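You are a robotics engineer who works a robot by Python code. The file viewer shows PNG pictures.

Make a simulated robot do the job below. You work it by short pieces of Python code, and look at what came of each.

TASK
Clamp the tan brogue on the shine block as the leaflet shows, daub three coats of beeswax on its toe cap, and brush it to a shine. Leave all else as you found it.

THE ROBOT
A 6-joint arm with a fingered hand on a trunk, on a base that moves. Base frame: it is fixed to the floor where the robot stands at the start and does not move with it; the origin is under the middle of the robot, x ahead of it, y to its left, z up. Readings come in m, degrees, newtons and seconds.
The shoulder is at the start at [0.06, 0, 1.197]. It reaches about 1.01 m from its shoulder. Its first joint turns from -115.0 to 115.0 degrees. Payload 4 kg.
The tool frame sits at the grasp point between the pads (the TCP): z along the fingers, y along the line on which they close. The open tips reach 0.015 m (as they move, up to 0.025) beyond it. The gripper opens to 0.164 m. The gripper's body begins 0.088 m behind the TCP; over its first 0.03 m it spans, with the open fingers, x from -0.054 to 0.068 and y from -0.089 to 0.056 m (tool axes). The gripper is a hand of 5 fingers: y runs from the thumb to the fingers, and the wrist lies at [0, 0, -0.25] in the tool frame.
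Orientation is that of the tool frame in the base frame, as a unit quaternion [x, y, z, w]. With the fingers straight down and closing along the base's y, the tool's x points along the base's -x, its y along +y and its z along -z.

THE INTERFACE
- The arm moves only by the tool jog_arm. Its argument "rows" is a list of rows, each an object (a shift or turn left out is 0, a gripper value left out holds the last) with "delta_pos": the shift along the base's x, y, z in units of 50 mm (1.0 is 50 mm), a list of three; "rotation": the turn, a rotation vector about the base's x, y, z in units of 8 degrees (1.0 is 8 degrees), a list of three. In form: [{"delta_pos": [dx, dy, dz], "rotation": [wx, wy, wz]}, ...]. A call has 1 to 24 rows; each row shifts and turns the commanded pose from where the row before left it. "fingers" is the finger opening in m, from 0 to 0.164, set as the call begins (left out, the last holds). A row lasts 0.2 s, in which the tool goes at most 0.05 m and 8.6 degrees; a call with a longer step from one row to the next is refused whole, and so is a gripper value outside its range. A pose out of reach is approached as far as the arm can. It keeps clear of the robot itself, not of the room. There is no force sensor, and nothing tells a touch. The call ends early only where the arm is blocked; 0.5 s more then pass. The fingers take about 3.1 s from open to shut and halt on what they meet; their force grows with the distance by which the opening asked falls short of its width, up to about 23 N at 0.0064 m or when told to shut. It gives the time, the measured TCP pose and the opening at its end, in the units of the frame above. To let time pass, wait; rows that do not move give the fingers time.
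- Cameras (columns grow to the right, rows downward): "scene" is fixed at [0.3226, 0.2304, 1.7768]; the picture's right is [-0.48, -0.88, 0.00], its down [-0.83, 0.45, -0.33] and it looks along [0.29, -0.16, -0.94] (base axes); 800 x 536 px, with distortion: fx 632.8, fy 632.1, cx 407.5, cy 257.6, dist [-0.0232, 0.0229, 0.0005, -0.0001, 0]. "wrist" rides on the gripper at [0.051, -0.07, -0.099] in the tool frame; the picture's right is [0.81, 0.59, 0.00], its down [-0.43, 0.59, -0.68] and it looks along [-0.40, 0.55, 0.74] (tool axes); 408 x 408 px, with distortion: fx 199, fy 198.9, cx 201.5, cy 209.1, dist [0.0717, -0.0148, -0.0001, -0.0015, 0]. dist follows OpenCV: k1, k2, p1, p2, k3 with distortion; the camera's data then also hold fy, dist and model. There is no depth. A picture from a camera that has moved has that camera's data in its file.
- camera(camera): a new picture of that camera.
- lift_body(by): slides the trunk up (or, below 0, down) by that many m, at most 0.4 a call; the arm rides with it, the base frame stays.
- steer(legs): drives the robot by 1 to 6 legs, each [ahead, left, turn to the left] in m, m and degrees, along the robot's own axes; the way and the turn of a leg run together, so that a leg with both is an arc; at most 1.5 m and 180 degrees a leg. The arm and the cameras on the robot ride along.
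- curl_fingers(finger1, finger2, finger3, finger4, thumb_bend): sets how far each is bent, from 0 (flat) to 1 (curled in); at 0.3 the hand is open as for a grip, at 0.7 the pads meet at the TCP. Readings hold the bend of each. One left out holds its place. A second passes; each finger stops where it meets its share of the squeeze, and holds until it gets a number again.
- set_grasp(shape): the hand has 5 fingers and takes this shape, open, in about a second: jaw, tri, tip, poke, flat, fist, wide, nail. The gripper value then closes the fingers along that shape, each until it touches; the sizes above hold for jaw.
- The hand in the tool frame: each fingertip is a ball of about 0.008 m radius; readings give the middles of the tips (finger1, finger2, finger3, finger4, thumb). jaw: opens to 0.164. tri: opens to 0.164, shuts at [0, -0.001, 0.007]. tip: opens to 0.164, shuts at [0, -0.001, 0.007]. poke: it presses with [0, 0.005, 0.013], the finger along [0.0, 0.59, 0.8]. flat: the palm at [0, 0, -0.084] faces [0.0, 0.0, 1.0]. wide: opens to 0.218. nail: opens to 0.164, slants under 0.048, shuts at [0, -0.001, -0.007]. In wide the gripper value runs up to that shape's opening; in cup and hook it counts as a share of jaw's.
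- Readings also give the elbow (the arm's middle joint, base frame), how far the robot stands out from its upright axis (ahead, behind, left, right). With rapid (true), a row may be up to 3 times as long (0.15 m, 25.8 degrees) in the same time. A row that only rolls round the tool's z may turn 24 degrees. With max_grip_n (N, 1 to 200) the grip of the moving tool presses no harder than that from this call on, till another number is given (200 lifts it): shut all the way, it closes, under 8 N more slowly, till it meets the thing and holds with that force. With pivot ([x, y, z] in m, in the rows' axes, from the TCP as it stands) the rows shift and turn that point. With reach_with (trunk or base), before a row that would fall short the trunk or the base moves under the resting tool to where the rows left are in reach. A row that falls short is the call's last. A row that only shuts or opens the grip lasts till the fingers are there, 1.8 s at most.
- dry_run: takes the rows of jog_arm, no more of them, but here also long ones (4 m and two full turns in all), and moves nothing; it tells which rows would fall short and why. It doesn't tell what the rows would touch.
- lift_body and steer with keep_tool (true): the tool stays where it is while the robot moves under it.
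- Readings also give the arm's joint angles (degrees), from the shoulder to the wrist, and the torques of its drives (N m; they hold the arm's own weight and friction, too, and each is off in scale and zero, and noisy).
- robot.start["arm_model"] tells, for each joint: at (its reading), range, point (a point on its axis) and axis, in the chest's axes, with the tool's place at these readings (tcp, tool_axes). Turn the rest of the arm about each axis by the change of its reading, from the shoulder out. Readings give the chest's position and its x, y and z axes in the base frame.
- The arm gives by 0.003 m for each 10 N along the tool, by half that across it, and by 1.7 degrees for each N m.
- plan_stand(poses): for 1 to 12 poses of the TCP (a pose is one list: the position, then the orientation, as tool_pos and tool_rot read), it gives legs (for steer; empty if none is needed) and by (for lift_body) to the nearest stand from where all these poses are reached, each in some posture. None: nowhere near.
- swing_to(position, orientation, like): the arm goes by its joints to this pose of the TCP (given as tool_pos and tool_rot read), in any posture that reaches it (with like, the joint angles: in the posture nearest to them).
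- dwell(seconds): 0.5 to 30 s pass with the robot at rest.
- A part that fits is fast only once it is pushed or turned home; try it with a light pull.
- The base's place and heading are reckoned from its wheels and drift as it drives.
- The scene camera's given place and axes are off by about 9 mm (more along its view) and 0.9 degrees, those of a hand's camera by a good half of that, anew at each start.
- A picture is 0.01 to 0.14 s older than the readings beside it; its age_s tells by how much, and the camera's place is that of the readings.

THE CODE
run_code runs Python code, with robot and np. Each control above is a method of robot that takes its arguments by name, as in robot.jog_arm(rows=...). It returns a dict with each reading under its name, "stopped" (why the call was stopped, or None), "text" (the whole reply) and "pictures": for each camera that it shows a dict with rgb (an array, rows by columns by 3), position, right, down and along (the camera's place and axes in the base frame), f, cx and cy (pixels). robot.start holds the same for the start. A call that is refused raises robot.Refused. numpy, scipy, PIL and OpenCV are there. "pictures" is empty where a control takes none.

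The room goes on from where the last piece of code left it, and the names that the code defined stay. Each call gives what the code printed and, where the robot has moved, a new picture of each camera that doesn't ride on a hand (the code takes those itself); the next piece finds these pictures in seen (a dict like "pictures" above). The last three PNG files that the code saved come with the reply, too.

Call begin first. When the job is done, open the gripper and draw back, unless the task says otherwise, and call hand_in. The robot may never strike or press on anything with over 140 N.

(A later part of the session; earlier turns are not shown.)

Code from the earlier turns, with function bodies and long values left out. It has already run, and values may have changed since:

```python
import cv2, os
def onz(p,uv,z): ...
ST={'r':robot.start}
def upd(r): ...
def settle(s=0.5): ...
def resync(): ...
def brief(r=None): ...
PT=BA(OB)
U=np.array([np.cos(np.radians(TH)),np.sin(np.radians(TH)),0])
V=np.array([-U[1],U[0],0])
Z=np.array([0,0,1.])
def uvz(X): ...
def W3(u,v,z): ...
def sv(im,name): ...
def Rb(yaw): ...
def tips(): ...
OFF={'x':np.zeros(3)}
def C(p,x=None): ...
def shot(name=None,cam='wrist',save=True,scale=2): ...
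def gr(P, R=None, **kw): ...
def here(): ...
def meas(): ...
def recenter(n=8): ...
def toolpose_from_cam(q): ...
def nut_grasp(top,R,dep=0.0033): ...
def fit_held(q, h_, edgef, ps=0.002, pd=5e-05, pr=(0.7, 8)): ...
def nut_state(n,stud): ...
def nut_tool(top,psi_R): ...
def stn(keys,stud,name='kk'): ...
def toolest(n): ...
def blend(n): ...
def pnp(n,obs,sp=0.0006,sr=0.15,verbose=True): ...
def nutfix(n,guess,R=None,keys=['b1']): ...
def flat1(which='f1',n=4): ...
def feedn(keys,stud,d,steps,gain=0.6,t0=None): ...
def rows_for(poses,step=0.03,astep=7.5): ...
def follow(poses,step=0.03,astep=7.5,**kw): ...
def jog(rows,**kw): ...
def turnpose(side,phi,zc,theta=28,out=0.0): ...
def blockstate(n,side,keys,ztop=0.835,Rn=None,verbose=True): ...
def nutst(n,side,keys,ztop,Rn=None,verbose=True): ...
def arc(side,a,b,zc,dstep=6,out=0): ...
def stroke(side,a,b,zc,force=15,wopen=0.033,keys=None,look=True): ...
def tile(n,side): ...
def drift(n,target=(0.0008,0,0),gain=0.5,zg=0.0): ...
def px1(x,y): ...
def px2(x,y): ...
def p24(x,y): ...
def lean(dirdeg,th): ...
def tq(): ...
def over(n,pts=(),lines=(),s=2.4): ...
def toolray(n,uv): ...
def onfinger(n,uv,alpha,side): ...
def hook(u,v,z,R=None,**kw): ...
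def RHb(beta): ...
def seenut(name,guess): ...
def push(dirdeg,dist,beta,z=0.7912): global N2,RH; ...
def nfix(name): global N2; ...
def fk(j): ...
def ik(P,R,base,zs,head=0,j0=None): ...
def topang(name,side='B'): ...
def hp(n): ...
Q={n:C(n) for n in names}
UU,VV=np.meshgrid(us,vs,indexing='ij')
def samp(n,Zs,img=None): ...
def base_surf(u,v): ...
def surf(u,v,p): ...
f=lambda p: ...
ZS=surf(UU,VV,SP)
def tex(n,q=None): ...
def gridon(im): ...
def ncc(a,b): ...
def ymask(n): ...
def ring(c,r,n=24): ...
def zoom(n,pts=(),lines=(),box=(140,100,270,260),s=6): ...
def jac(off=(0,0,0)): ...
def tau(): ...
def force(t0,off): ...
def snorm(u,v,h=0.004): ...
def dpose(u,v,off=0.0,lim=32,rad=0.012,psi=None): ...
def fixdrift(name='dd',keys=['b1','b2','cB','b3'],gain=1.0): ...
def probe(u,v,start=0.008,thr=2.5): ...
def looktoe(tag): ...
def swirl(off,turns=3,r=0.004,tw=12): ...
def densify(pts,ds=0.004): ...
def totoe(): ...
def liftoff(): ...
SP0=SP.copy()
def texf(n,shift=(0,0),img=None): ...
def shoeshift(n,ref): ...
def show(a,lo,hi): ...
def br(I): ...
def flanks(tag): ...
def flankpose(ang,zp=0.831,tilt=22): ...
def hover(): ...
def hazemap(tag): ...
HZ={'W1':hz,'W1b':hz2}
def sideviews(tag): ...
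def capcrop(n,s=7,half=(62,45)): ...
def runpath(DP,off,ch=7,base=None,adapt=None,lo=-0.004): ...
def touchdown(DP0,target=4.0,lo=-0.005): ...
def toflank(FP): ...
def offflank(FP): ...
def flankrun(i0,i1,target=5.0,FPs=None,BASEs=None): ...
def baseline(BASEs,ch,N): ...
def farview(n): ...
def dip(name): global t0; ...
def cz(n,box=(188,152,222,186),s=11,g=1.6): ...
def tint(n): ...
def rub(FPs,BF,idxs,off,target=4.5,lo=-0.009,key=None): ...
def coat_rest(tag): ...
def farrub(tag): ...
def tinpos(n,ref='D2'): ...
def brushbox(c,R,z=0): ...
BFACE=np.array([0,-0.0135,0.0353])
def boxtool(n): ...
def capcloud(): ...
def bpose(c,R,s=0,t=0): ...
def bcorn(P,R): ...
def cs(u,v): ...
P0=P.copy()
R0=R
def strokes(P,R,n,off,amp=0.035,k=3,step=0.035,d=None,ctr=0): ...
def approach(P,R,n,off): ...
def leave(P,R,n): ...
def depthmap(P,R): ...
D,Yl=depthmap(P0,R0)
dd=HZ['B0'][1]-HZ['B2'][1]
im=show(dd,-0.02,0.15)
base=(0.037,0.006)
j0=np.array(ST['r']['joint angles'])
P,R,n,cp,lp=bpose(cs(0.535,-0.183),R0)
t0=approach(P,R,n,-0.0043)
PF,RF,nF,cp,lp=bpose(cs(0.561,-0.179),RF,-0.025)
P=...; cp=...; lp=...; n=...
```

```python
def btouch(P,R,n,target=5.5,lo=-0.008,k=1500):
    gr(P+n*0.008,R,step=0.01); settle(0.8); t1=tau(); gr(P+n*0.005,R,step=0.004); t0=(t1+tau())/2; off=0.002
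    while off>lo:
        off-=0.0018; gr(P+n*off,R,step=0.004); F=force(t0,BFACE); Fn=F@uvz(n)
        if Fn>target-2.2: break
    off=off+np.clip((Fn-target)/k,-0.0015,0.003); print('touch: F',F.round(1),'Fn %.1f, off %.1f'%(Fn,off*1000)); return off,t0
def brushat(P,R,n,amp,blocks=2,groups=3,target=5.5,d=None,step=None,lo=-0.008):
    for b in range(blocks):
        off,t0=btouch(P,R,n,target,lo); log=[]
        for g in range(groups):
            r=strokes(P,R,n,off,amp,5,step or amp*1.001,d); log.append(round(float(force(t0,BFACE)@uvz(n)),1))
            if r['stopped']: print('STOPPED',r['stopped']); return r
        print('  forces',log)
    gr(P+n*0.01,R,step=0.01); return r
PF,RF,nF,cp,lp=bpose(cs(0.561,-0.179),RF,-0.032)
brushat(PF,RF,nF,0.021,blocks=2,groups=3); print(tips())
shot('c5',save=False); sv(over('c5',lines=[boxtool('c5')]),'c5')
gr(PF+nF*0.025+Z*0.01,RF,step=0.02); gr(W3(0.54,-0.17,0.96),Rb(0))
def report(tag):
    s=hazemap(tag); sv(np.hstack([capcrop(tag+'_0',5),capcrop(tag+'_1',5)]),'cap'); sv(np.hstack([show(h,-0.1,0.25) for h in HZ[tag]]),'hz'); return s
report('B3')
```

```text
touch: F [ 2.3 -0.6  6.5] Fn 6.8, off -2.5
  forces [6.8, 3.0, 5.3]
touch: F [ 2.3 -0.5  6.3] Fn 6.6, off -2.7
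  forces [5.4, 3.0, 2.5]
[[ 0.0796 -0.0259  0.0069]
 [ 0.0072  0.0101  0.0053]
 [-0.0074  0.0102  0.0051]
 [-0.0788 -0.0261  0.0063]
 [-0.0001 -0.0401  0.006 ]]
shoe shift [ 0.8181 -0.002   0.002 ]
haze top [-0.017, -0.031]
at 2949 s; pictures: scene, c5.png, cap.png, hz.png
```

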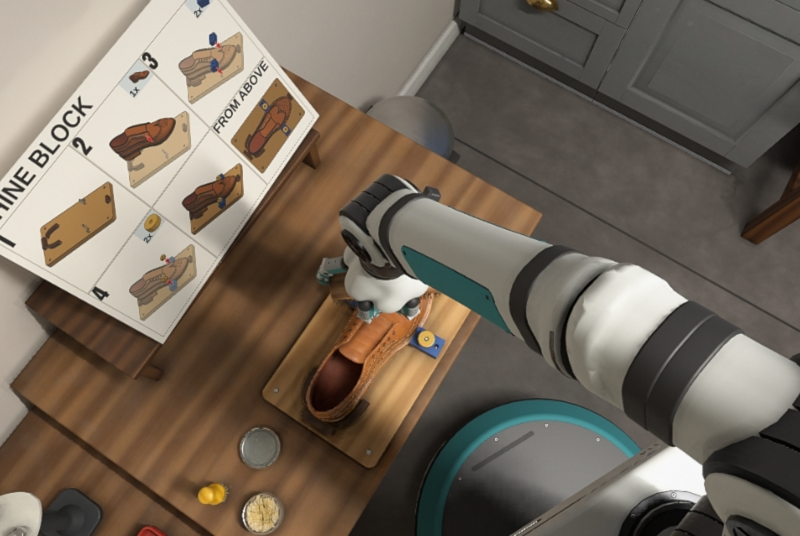

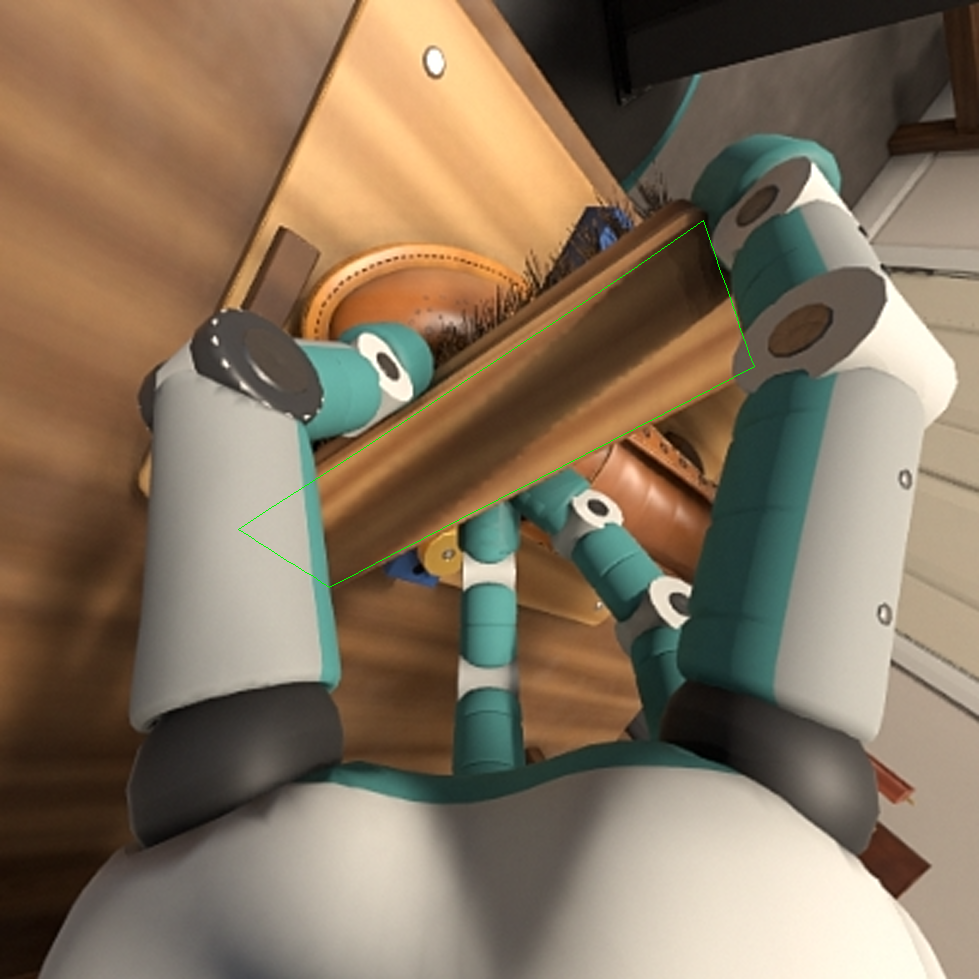

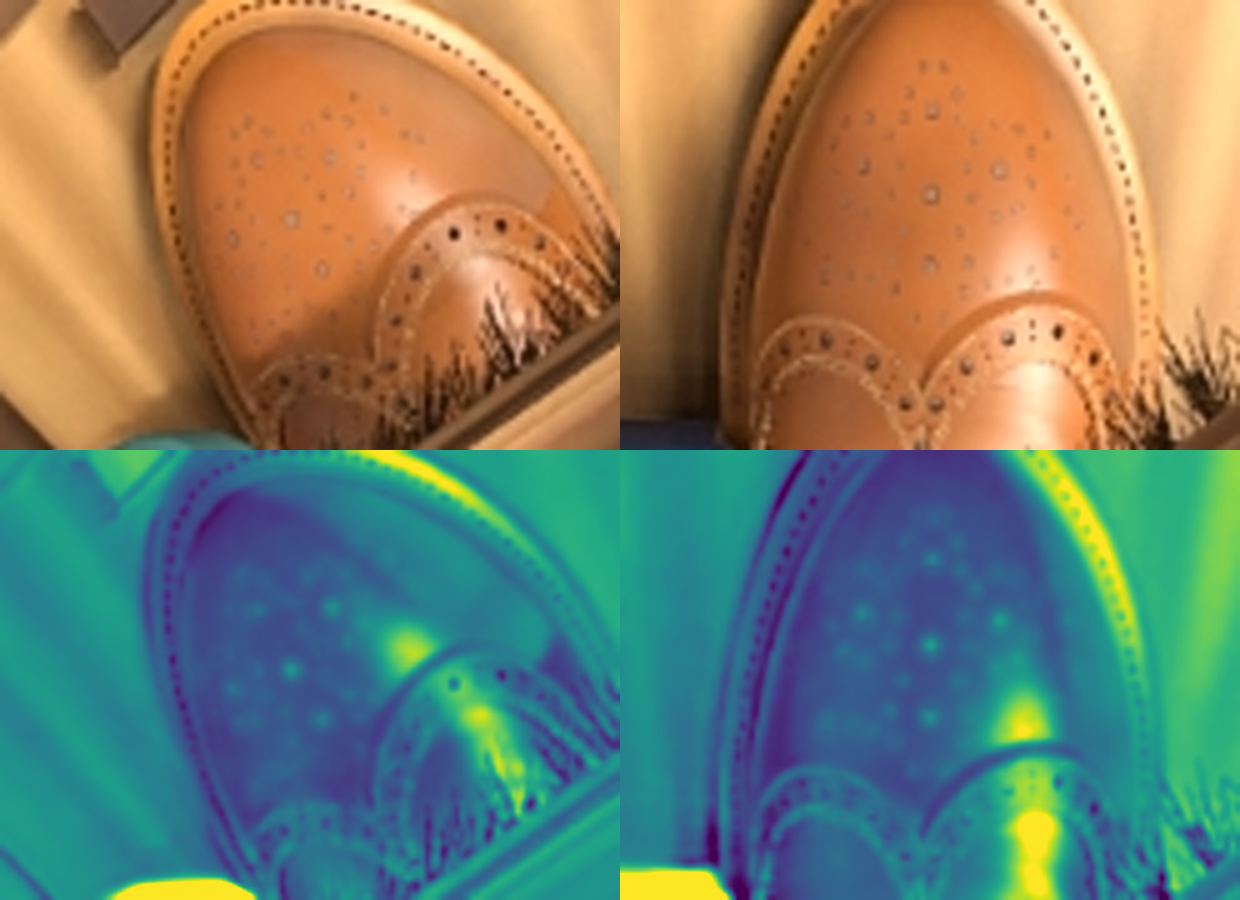

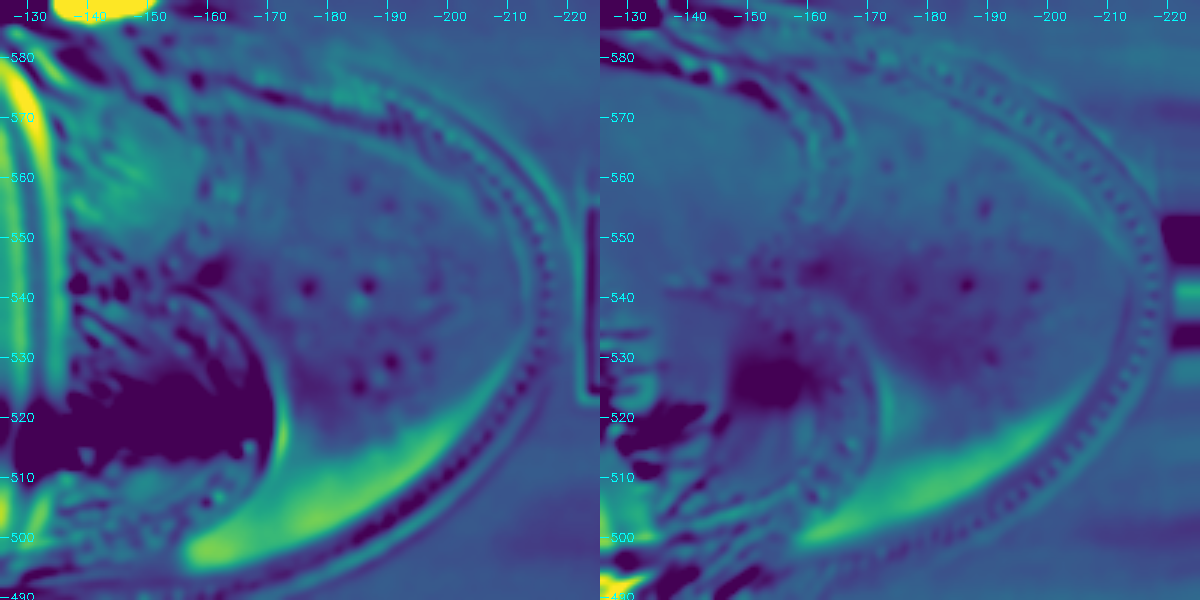

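```python
gr(W3(0.545,-0.15,0.965),Rb(0)); settle(1.5); brief(); print('drift',fixdrift(keys=['b1','b2'],gain=0.0)); print(ST['r']['robot x, y, heading'],ST['r']['chest position'])
print(uvz(toolpose_from_cam(C('dd'))[0]),uvz(meas()[0]),uvz(here()[0]))
print(OFF)
sv(over('dd',pts=[PT['b1'],PT['b2']]),'dd')
```

```text
t 2952.0 pos [0.5488 0.1279 0.9637] yaw 29.1 err [-2.1  1.  -1.3] [ 1.1 -1.1  0.5] w 0.0747 j [-11.8, 17.8, 0.0, 116.2, 1.2, 44.7, -107.6] 
drift [-1.9  0.7 -0.9]
[0.0298, 0.0233, 0.7] [0.0321, 0.0224, 1.1436]
[ 0.5431 -0.1493  0.9641] [ 0.5436 -0.1482  0.9637] [ 0.545 -0.15   0.965]
{'x': array([-0.0001,  0.0009, -0.0016])}
at 2952 s; pictures: scene, dd.png
```

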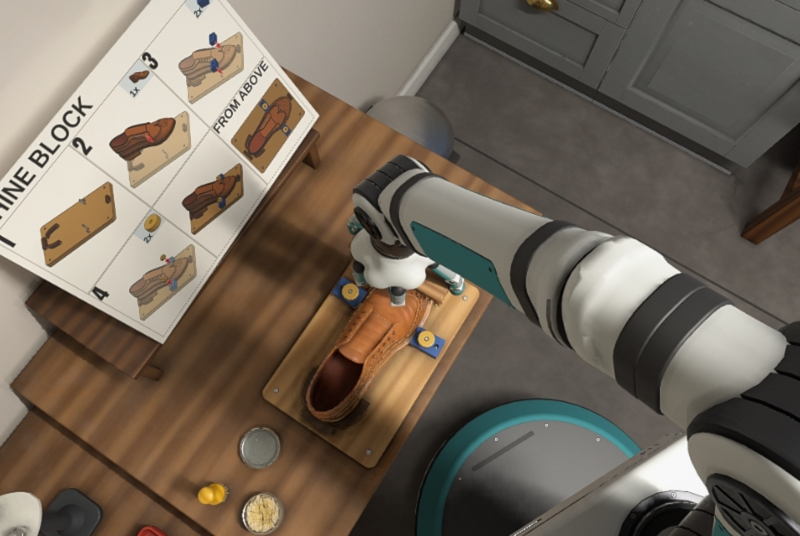

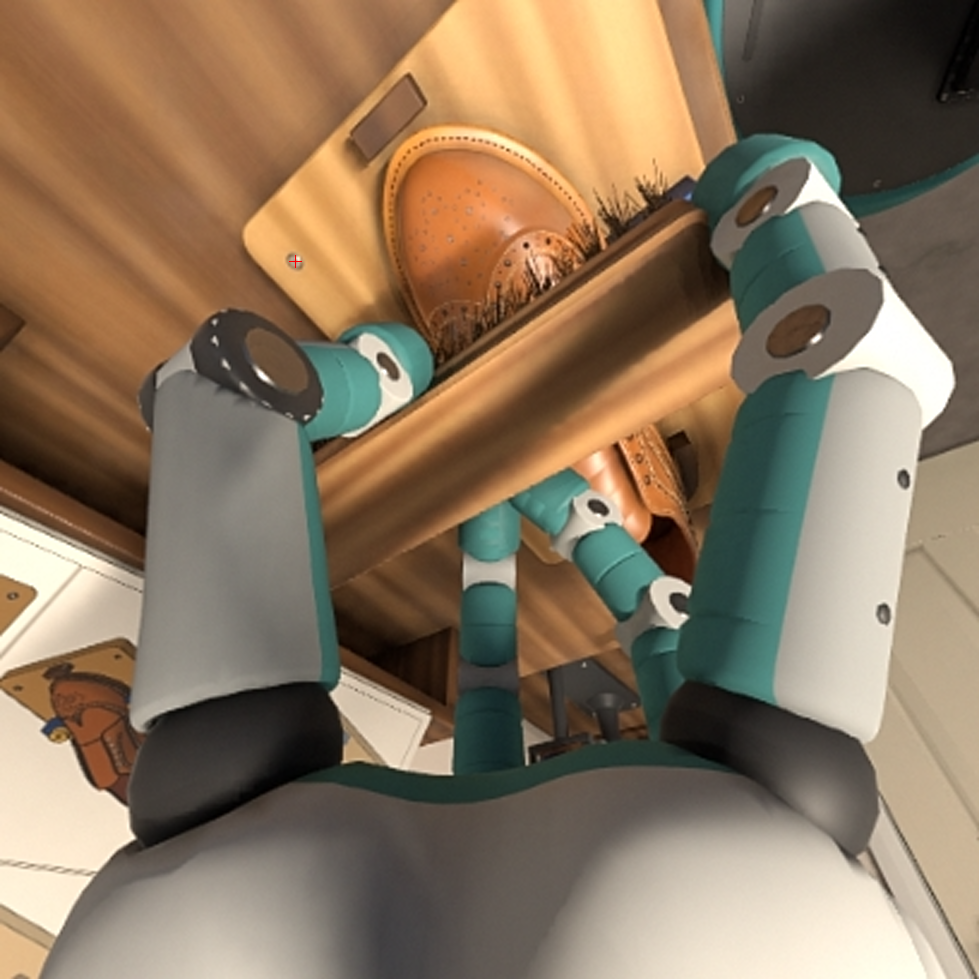

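```python
recenter(4)
gr(W3(0.54,-0.18,0.96),Rb(-80)); gr(W3(0.53,-0.185,0.955),Rb(-165)); settle(1); brief()
RN=lean(-152,32)*Rb(-165); PN,RN,nN,cp,lp=bpose(cs(0.509,-0.179),RN,-0.033); print(cp,lp,bcorn(PN-RN.apply([0.021,0,0]),RN))
gr(PN+nN*0.03+Z*0.02,RN,step=0.02,astep=6); settle(1); brief(); shot('c6',save=False); sv(over('c6',lines=[boxtool('c6')]),'c6')
```

```text
recenter [-3.88 -0.89 -1.8   1.19 -0.87  0.59]
t 2959.4 pos [0.5555 0.0886 0.9537] yaw -136.3 err [ 1.1 -0.4 -1.3] [0.1 0.1 0.1] w 0.0745 j [-7.5, 19.5, 0.0, 115.4, 0.1, 45.2, 54.5] 
[ 0.506  -0.171   0.8387] [-0.0334 -0.0086] [[ 0.5852 -0.1806  0.8796]
 [ 0.5745 -0.1454  0.884 ]
 [ 0.4632 -0.2082  0.8042]
 [ 0.4526 -0.1731  0.8087]]
t 2962.6 pos [0.5458 0.0631 0.9287] yaw -134.6 err [ 1.1 -1.4 -0.1] [-0.1  0.2 -0. ] w 0.0745 j [11.0, 18.2, 0.0, 130.8, 61.9, 33.6, -17.7]
at 2963 s; pictures: scene, c6.png
```

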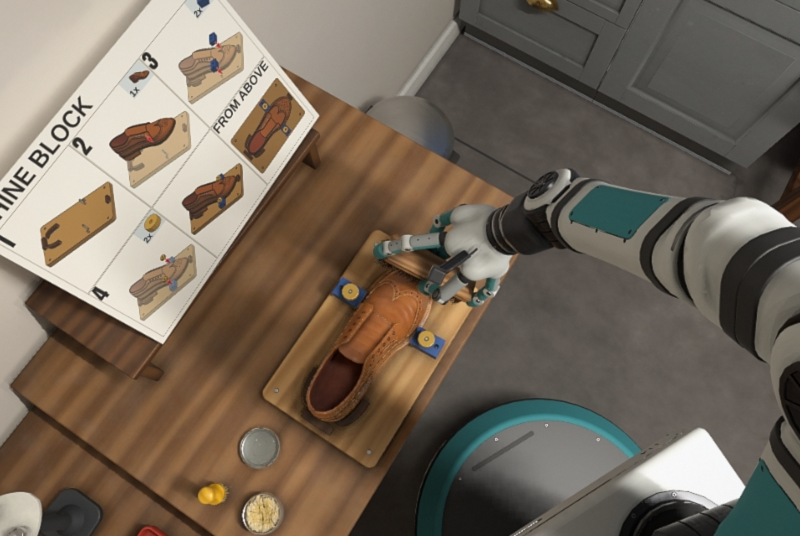

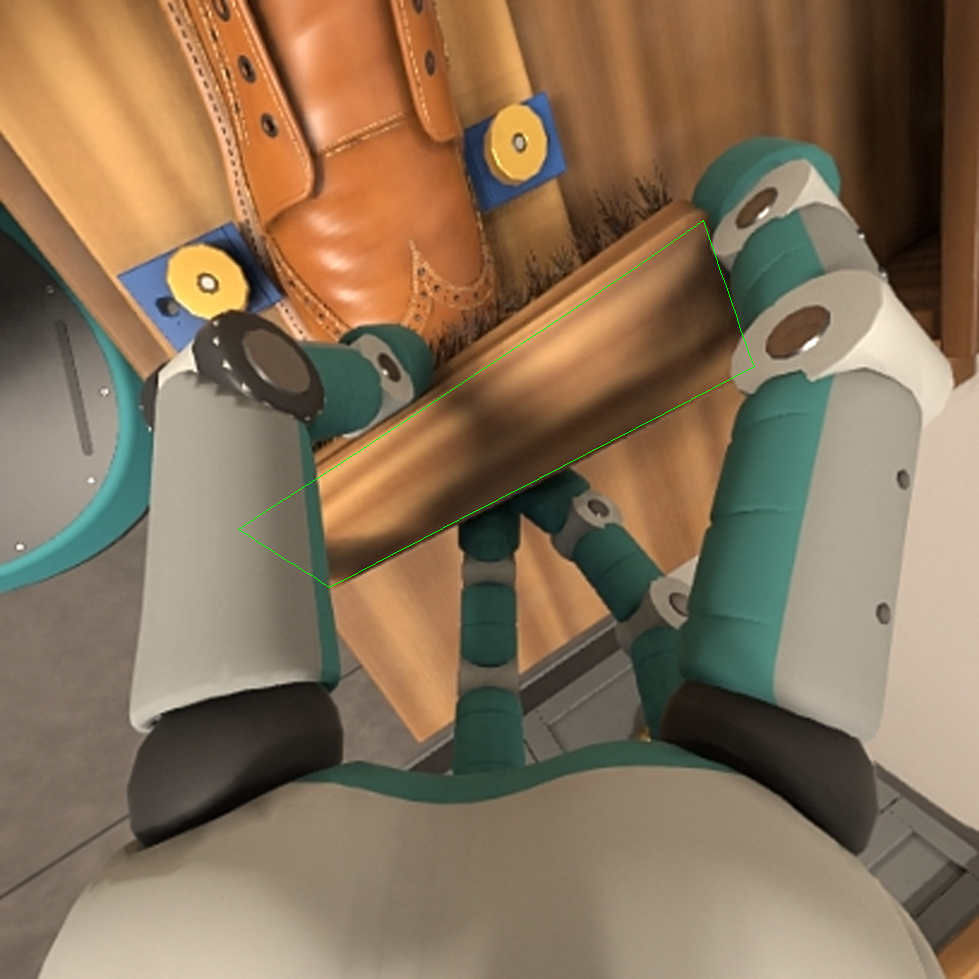

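```python
PN,RN,nN,cp,lp=bpose(cs(0.509,-0.179),RN,-0.036)
brushat(PN,RN,nN,0.020,blocks=3,groups=3); print(tips())
gr(PN+nN*0.03+Z*0.02,RN,step=0.02); gr(W3(0.53,-0.185,0.955),Rb(-165)); gr(W3(0.54,-0.18,0.96),Rb(-80)); gr(W3(0.54,-0.17,0.96),Rb(0))
report('B4'); brief()
```

```text
touch: F [-0.5 -0.9  3.8] Fn 3.7, off -10.0
  forces [5.4, 7.1, 8.5]
touch: F [-0.6 -1.1  2. ] Fn 2.2, off -10.3
  forces [7.5, 6.9, 8.9]
touch: F [ 0.9 -0.  -0.7] Fn -1.0, off -10.3
  forces [9.0, 6.3, 5.2]
[[ 0.0791 -0.0258  0.0068]
 [ 0.0073  0.0111  0.0062]
 [-0.008   0.0111  0.0052]
 [-0.0797 -0.025   0.0069]
 [ 0.0005 -0.0405  0.0062]]
shoe shift [0.8326 0.     0.002 ]
haze top [-0.015, -0.031]
t 3046.1 pos [0.5333 0.1511 0.9756] yaw 64.2 err [1.1 0.2 0.6] [-0.1  0.1 -0.4] w 0.0742 j [-15.5, 16.2, 0.0, 116.4, 0.0, 47.3, -138.0]
at 3046 s; pictures: scene, cap.png, hz.png
```

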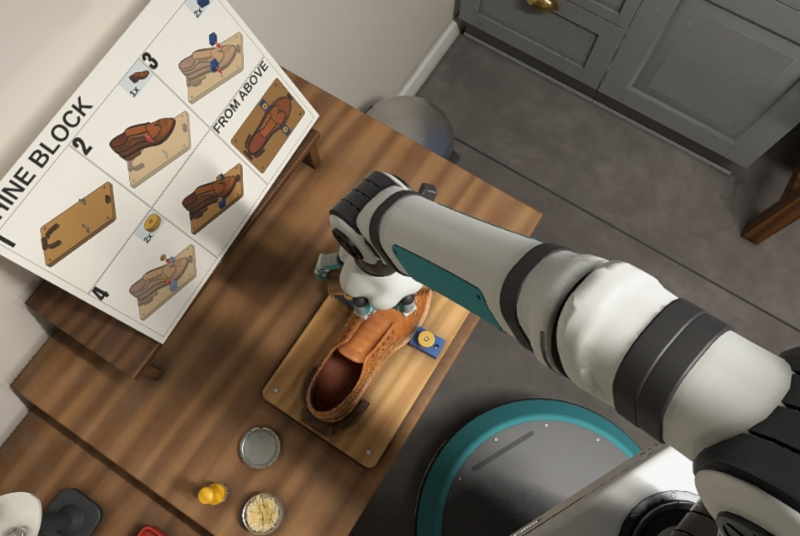

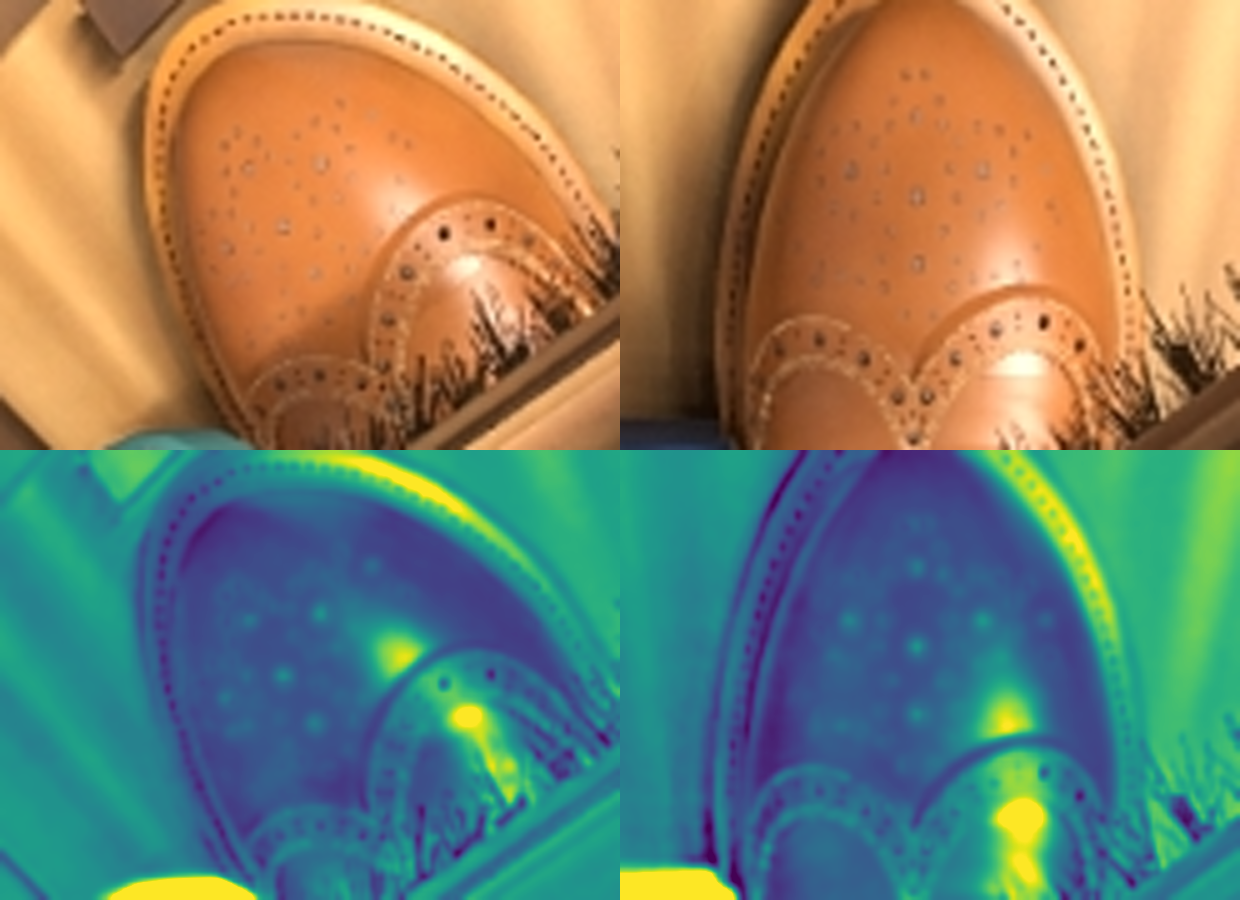

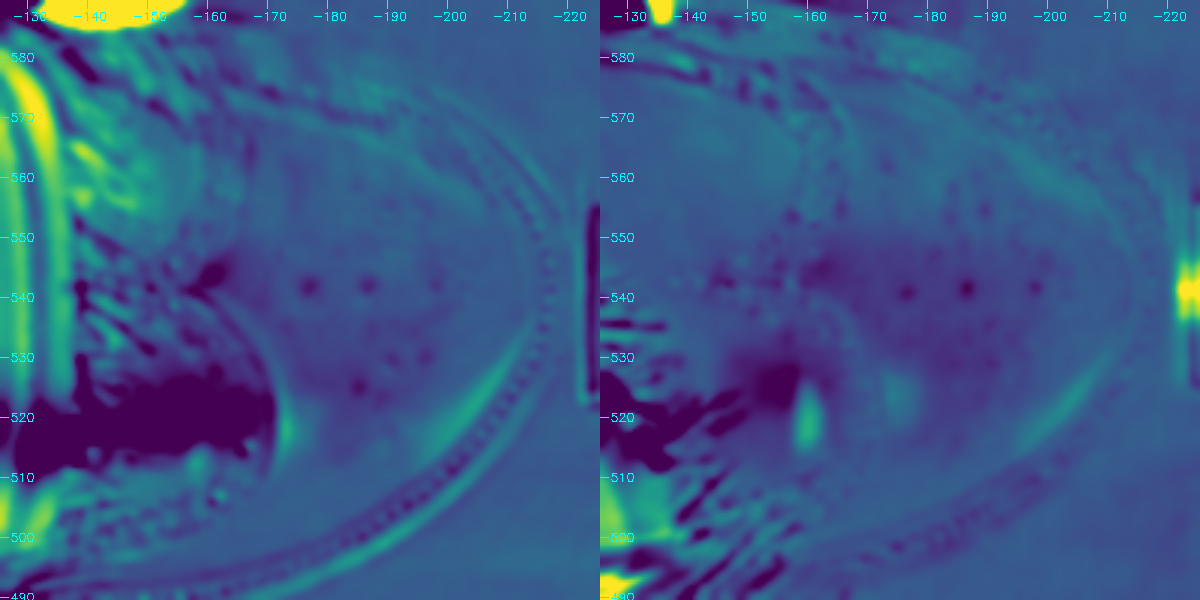

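```python
gr(W3(0.54,-0.17,0.975),Rb(0)); settle(1); shot('c7',save=False)
a=over('c1',lines=[boxtool('c1')],s=3); b=over('c7',lines=[boxtool('c7')],s=3); sv(np.hstack([a[150:850,250:1000],b[150:850,250:1000]]),'c7'); print(tips())
```

```text
[[ 0.0791 -0.0258  0.0068]
 [ 0.0082  0.0112  0.0055]
 [-0.008   0.0111  0.0052]
 [-0.0784 -0.0255  0.007 ]
 [-0.0001 -0.0394  0.0062]]
at 3049 s; pictures: scene, c7.png
```

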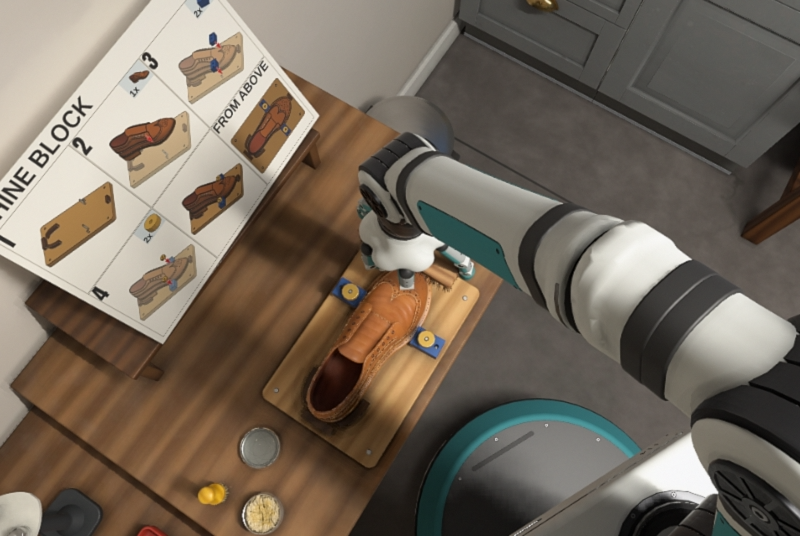

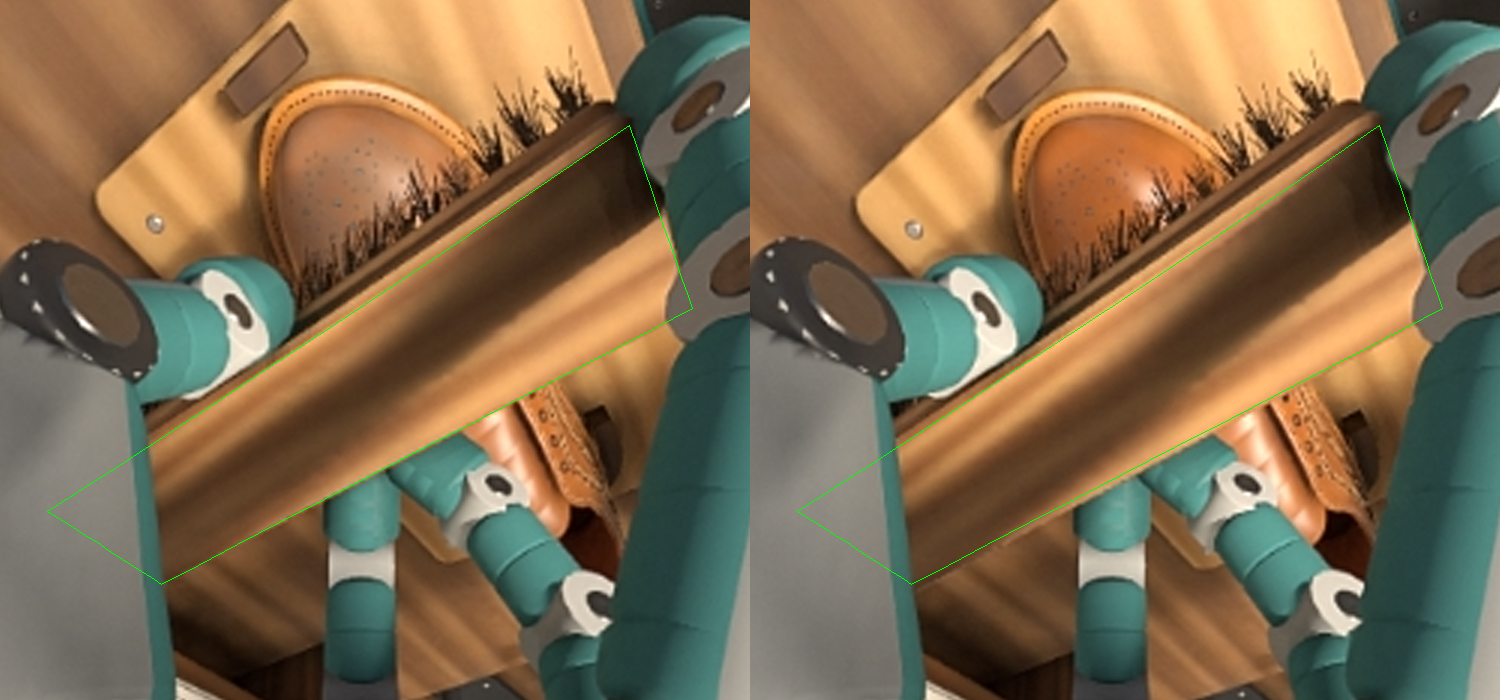

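```python
SP=SP0.copy(); SP[0]-=0.0; SP[1]+=0.002; CL=capcloud()
for name,Rr,c,ss,jj in [('nf',lean(-125,40)*Rb(-125),cs(0.520,-0.196),(-0.056,-0.022),[0,25,0,130,60,25,-20]),('ff',lean(-58,36)*Rb(-58),cs(0.556,-0.196),(-0.056,-0.02),[0,45,0,90,20,70,-60]),
    ('nf-t',lean(-130,42)*Rb(-40),cs(0.520,-0.196),(-0.03,0.03),[0,25,0,130,60,25,-100]),('ff-t',lean(-55,38)*Rb(-145),cs(0.556,-0.196),(-0.03,0.03),[0,45,0,90,20,70,20])]:
    for s_ in ss:
        P,Rr,n,cp,lp=bpose(c,Rr,s_); j,e=ik(P,Rr,base,1.145,0.7,jj); print(name,s_,cp,lp,j.round(0),round(e,4),'wrist',uvz(P-Rr.apply([0,0,0.25])).round(3)); print(bcorn(P,Rr).round(3).tolist())
# toe stop place
for uv in [(279/3+250/3,(24+150)/3),((311+250)/3,(58+150)/3),((238+250)/3,(115+150)/3),((222+250)/3,(88+150)/3)]:
    print(uvz(onz(C('c1'),np.array(uv)-0.33,0.812)))
```

```text
nf -0.056 [ 0.525 -0.197  0.835] [-0.0529  0.0047] [ 12.  34.   0. 116.  56.  51. -49.] 0.0 wrist [ 0.45  -0.319  1.088]
[[0.592, -0.126, 0.916], [0.561, -0.105, 0.916], [0.527, -0.218, 0.822], [0.497, -0.196, 0.822]]
nf -0.022 [ 0.525 -0.197  0.835] [-0.0189  0.0047] [ 15.  37.   0. 114.  55.  51. -53.] 0.0 wrist [ 0.435 -0.34   1.066]
[[0.577, -0.147, 0.894], [0.546, -0.126, 0.894], [0.513, -0.239, 0.8], [0.482, -0.218, 0.8]]
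ff -0.056 [ 0.55   -0.197   0.8359] [-0.0526 -0.0056] [ -1.  48.   0.  86.  18.  78. -68.] 0.0 wrist [ 0.633 -0.293  1.098]
[[0.517, -0.098, 0.91], [0.485, -0.118, 0.91], [0.579, -0.198, 0.824], [0.548, -0.218, 0.824]]
ff -0.02 [ 0.55   -0.197   0.8359] [-0.0166 -0.0056] [  0.  54.   0.  79.  17.  80. -68.] 0.0 wrist [ 0.648 -0.318  1.076]
[[0.532, -0.123, 0.889], [0.501, -0.142, 0.889], [0.595, -0.223, 0.803], [0.563, -0.243, 0.803]]
nf-t -0.03 [ 0.521  -0.194   0.8349] [-0.0295  0.0032] [  18.   34.    0.  124.   64.   48. -151.] 0.0 wrist [ 0.381 -0.315  1.054]
[[0.45, -0.119, 0.845], [0.432, -0.14, 0.82], [0.562, -0.213, 0.845], [0.544, -0.234, 0.82]]
nf-t 0.03 [ 0.521  -0.194   0.8349] [0.0305 0.0032] [  17.   39.    0.  113.   60.   51. -143.] 0.0 wrist [ 0.427 -0.354  1.054]
[[0.496, -0.158, 0.845], [0.478, -0.179, 0.82], [0.608, -0.252, 0.845], [0.59, -0.273, 0.82]]
ff-t -0.03 [ 0.551  -0.197   0.8354] [-0.0347 -0.003 ] [-0. 63.  0. 65. 17. 87. 21.] 0.0 wrist [ 0.688 -0.332  1.05 ]
[[0.649, -0.149, 0.822], [0.632, -0.125, 0.845], [0.529, -0.233, 0.822], [0.513, -0.209, 0.845]]
ff-t 0.03 [ 0.551  -0.197   0.8354] [ 0.0253 -0.003 ] [ 4. 59.  0. 73. 14. 84. 17.] 0.0 wrist [ 0.638 -0.366  1.05 ]
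[[0.6, -0.184, 0.822], [0.583, -0.16, 0.845], [0.48, -0.267, 0.822], [0.463, -0.243, 0.845]]
[[ 0.5279 -0.2351  0.812 ]]
[[ 0.5246 -0.2211  0.812 ]]
[[ 0.5588 -0.2235  0.812 ]]
[[ 0.5577 -0.2332  0.812 ]]
at 3049 s; pictures: none, as the robot has not moved
```

```python
Rq=lean(-130,42)*Rb(-40); Pq,Rq,nq,cp,lp=bpose(cs(0.520,-0.196),Rq,0.027,-0.004); print(cp,lp); 
for s_ in (-0.021,0.021): print(bcorn(Pq+Rq.apply([s_,0,0])-nq*0.006,Rq).round(3).tolist())
gr(W3(0.53,-0.19,0.95),Rb(-40)); gr(Pq+nq*0.03+Z*0.02,Rq,step=0.02,astep=6); settle(1); brief(); shot('c8',save=False); sv(over('c8',lines=[boxtool('c8')]),'c8')
```

```text
[ 0.521  -0.194   0.8349] [ 0.0275 -0.0008]
[[0.514, -0.164, 0.843], [0.496, -0.185, 0.819], [0.626, -0.258, 0.843], [0.608, -0.279, 0.819]]
[[0.482, -0.137, 0.843], [0.464, -0.158, 0.819], [0.594, -0.231, 0.843], [0.576, -0.252, 0.819]]
t 3054.5 pos [0.5729 0.0377 0.9132] yaw -11.6 err [ 1.7 -1.3  0.1] [-0.3  0.1 -0.1] w 0.0741 j [18.7, 32.2, 0.0, 115.3, 55.0, 53.8, -138.7]
at 3055 s; pictures: scene, c8.png
```

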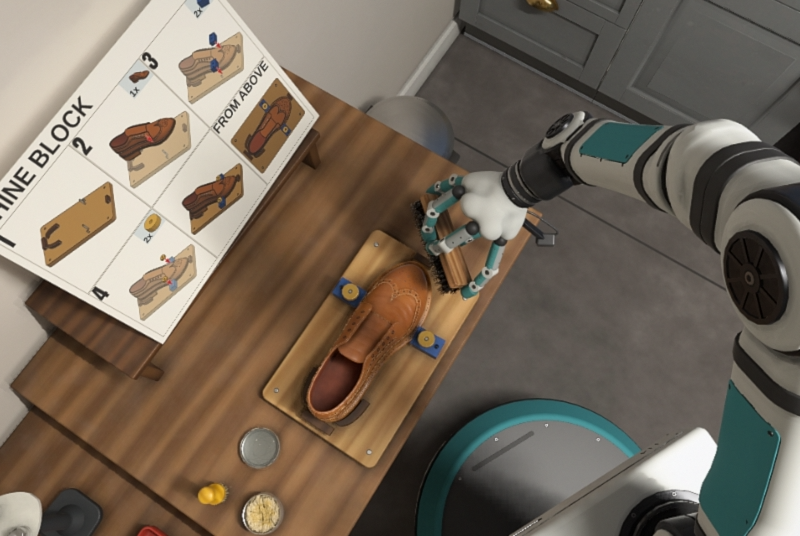

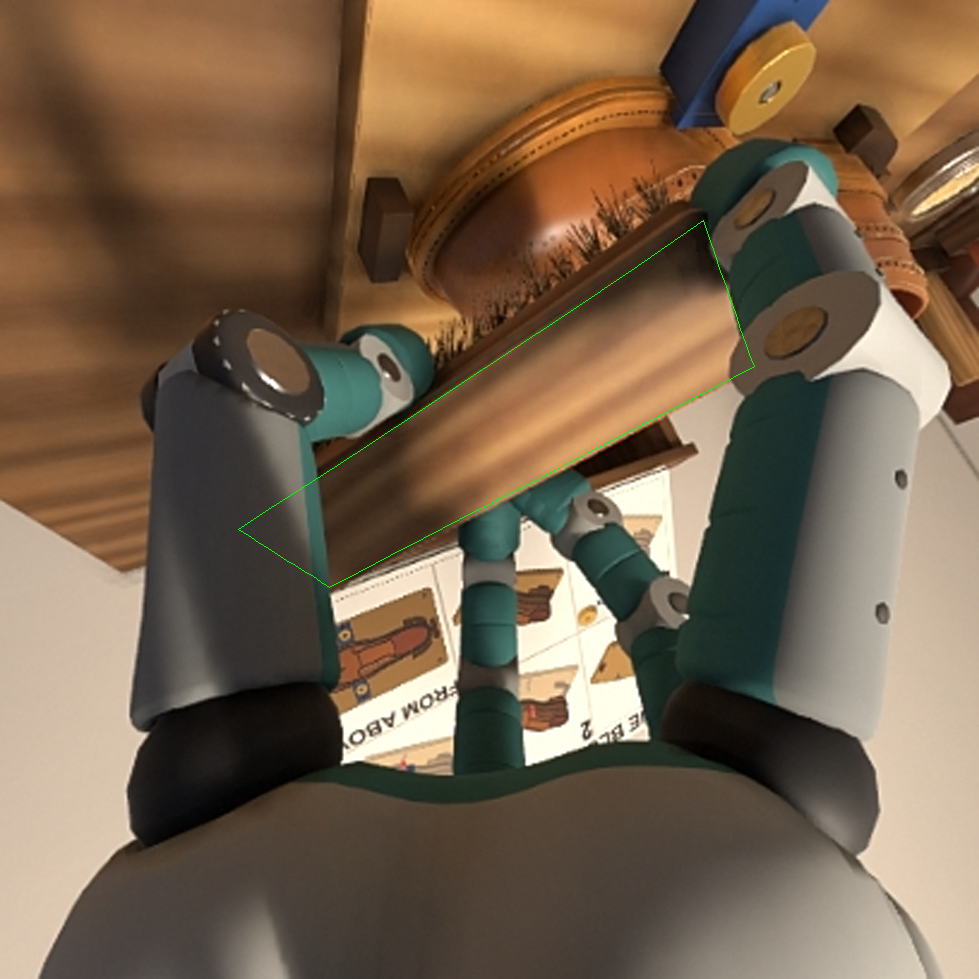

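```python
gr(Pq+nq*0.035+Z*0.035,Rq,step=0.02); settle(0.5); shot('q0',save=False)
brushat(Pq,Rq,nq,0.020,blocks=2,groups=3,target=5,lo=-0.007); print(tips())
gr(Pq+nq*0.035+Z*0.035,Rq,step=0.02); settle(1); shot('q1',save=False)
for n_ in ('q0','q1'): Q[n_]=C(n_)
sv(np.hstack([capcrop('q0',5),capcrop('q1',5)]),'cap')
```

```text
touch: F [-0.9 -2.   2.3] Fn 3.1, off -6.5
  forces [2.5, 6.6, 3.7]
touch: F [-2.  -1.8  2.5] Fn 3.6, off -7.9
  forces [7.0, 8.1, 2.7]
[[ 0.0791 -0.0258  0.0068]
 [ 0.0066  0.0099  0.0042]
 [-0.0077  0.0106  0.0053]
 [-0.0782 -0.0253  0.0068]
 [ 0.     -0.0399  0.0061]]
at 3104 s; pictures: scene, cap.png
```

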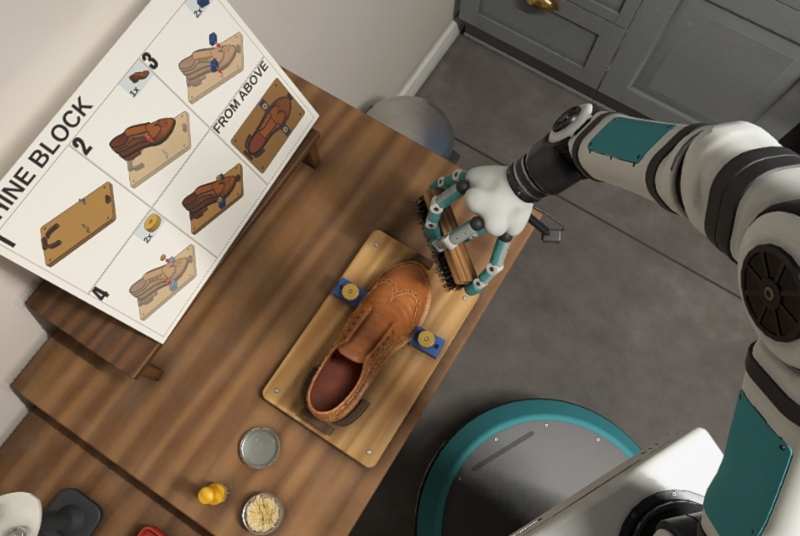

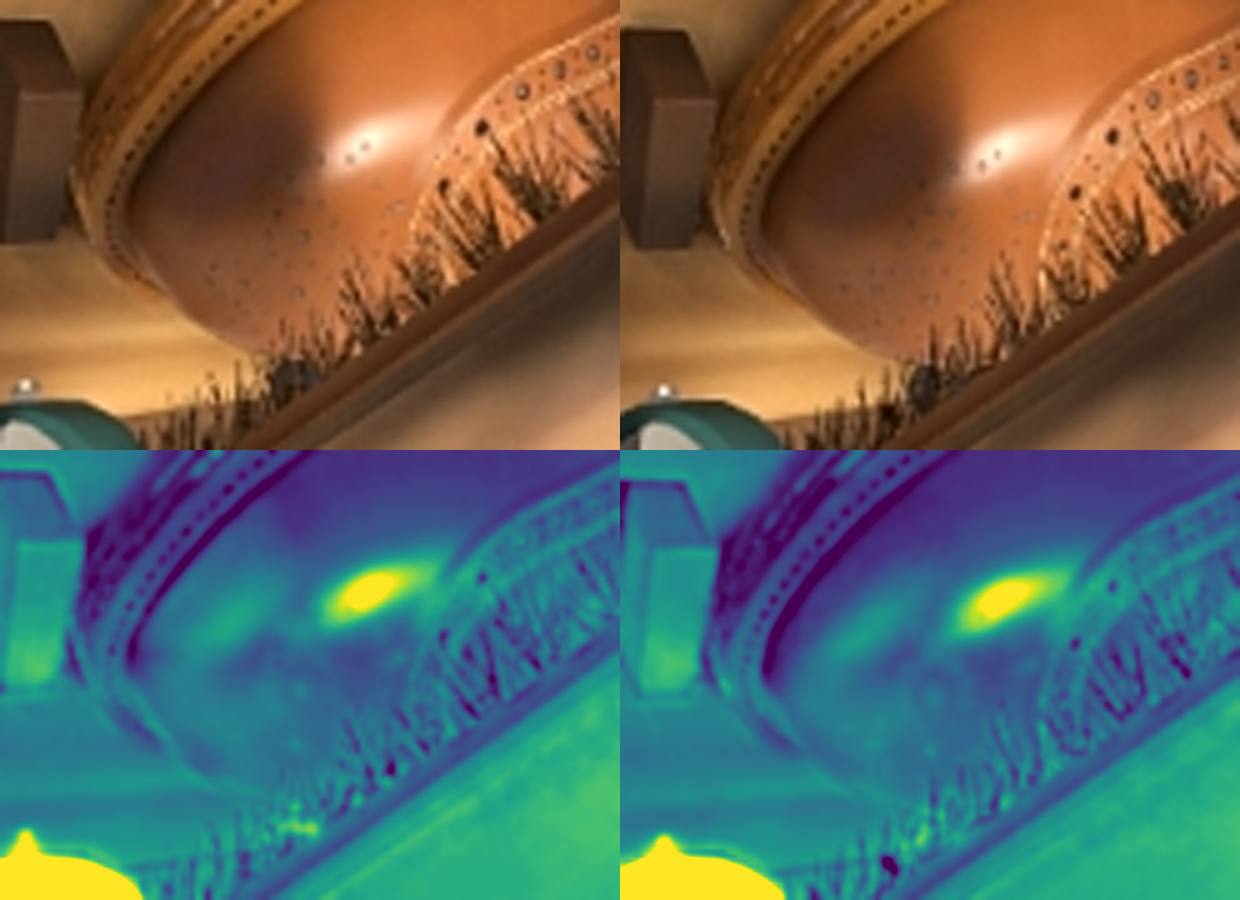

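```python
gr(W3(0.53,-0.19,0.95),Rb(-40)); gr(W3(0.545,-0.19,0.95),Rb(-145)); 
upd(robot.lift_body(by=0.12)); settle(1.5); resync(); gr(W3(0.545,-0.19,0.95),Rb(-145),step=0.02); settle(1); brief(); print(ST['r']['chest position'])
zs=ST['r']['chest position'][2]
Rq2=lean(-56,38)*Rb(-146); Pq2,Rq2,nq2,cp,lp=bpose(cs(0.556,-0.196),Rq2,0.029,0.004); print(cp,lp)
for s_ in (-0.021,0.021): print(bcorn(Pq2+Rq2.apply([s_,0,0])-nq2*0.006,Rq2).round(3).tolist(),ik(Pq2+Rq2.apply([s_,0,0]),Rq2,base,zs,0.7,[0,45,0,90,20,70,20])[0].round(0))
print(ik(Pq2+nq2*0.02+Z*0.015,Rq2,base,zs,0.7,[0,45,0,90,20,70,20])[0].round(0))
```

```text
t 3116.4 pos [0.5678 0.0889 0.9492] yaw -116.4 err [-2.2 -2.9 -0.8] [0.1 0.1 0.1] w 0.0755 j [-7.3, 36.2, 0.0, 112.9, 0.5, 30.9, 34.1] 
[0.0318, 0.0211, 1.2651]
[ 0.551  -0.197   0.8354] [0.0243 0.0011]
[[0.58, -0.19, 0.82], [0.563, -0.166, 0.843], [0.459, -0.271, 0.82], [0.442, -0.247, 0.843]] [ 6. 72.  0. 68. 14. 76. 14.]
[[0.614, -0.166, 0.82], [0.598, -0.142, 0.843], [0.493, -0.248, 0.82], [0.477, -0.224, 0.843]] [ 3. 74.  0. 63. 16. 78. 17.]
[ 5. 71.  0. 65. 14. 80. 16.]
at 3116 s; pictures: scene
```

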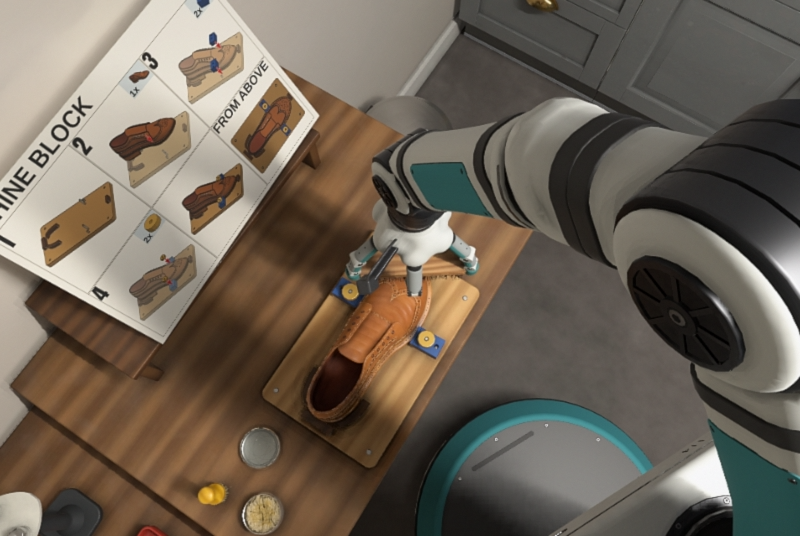

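```python
gr(W3(0.55,-0.20,0.945),Rb(-145),step=0.02); settle(1); gr(W3(0.555,-0.21,0.94),Rb(-145),step=0.02); recenter(2)
gr(Pq2+nq2*0.02+Z*0.015,Rq2,step=0.02,astep=6); settle(1); brief()
brushat(Pq2,Rq2,nq2,0.020,blocks=2,groups=3,target=5,lo=-0.007); print(tips())
gr(Pq2+nq2*0.02+Z*0.015,Rq2,step=0.02); brief()
Rt=lean(-90,38)*Rb(-180); Pt,Rt,nt,cp,lp=bpose(cs(0.538,-0.203),Rt,0,0.003); print(cp,lp,bcorn(Pt-nt*0.006,Rt).round(3).tolist(),ik(Pt,Rt,base,zs,0.7,[0,45,0,90,20,70,20])[0].round(0))
gr(Pt+nt*0.02+Z*0.015,Rt,step=0.02,astep=6); settle(1); brief()
brushat(Pt,Rt,nt,0.03,blocks=1,groups=4,target=5,lo=-0.007); print(tips())
gr(Pt+nt*0.02+Z*0.02,Rt,step=0.02); gr(W3(0.54,-0.19,0.95),Rb(-170)); gr(W3(0.54,-0.18,0.96),Rb(-80)); gr(W3(0.54,-0.17,0.96),Rb(0)); report('B5'); brief()
```

```text
recenter [-0.71 -0.86 -1.5   0.1   0.06  0.06]
t 3122.9 pos [0.607  0.0479 0.8866] yaw -117.4 err [0.7 1.1 0.2] [-0.3 -0.4  0.1] w 0.074 j [4.6, 69.5, 0.0, 66.8, 14.4, 79.1, 16.2] 
touch: F [ 2.2 -3.8  4.6] Fn 6.3, off -6.2
  forces [2.2, 7.1, 2.5]
touch: F [ 1.6 -2.5  2.8] Fn 4.0, off -7.7
  forces [5.6, 2.2, 2.3]
[[ 0.0791 -0.0258  0.0068]
 [ 0.0086  0.0101  0.0058]
 [-0.0069  0.0106  0.0054]
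 [-0.078  -0.0264  0.0072]
 [ 0.     -0.0399  0.0059]]
t 3168.7 pos [0.6054 0.0467 0.886 ] yaw -117.5 err [-0.9 -0.1 -0.4] [-0.1 -0.2 -0. ] w 0.0744 j [4.7, 69.4, 0.0, 67.0, 14.5, 79.2, 16.1] 
[ 0.539  -0.204   0.8336] [0.001  0.0042] [[0.611, -0.212, 0.82], [0.611, -0.182, 0.843], [0.465, -0.212, 0.82], [0.465, -0.182, 0.843]] [11. 65.  0. 84. 33. 62. 27.]
t 3171.7 pos [0.5902 0.0404 0.8877] yaw -151.5 err [-0.1  0.5  1.3] [-0.2  0.   0. ] w 0.0741 j [12.3, 60.9, 0.0, 85.7, 31.5, 63.8, 28.1] 
touch: F [ 0.2 -2.3  2.4] Fn 3.3, off -9.9
  forces [6.9, 4.9, 3.7, 5.8]
[[ 0.0788 -0.0243  0.0065]
 [ 0.007   0.0099  0.0047]
 [-0.0071  0.0086  0.0053]
 [-0.0775 -0.025   0.0072]
 [ 0.0004 -0.0384  0.0063]]
shoe shift [ 0.8797 -0.0025  0.002 ]
haze top [-0.025, -0.046]
t 3215.8 pos [0.5311 0.151  0.976 ] yaw 64.3 err [-1.1  0.1  1. ] [ 0.   0.2 -0.2] w 0.0725 j [-15.6, 30.4, 0.0, 117.8, 0.3, 31.9, -138.2]
at 3216 s; pictures: scene, cap.png, hz.png
```

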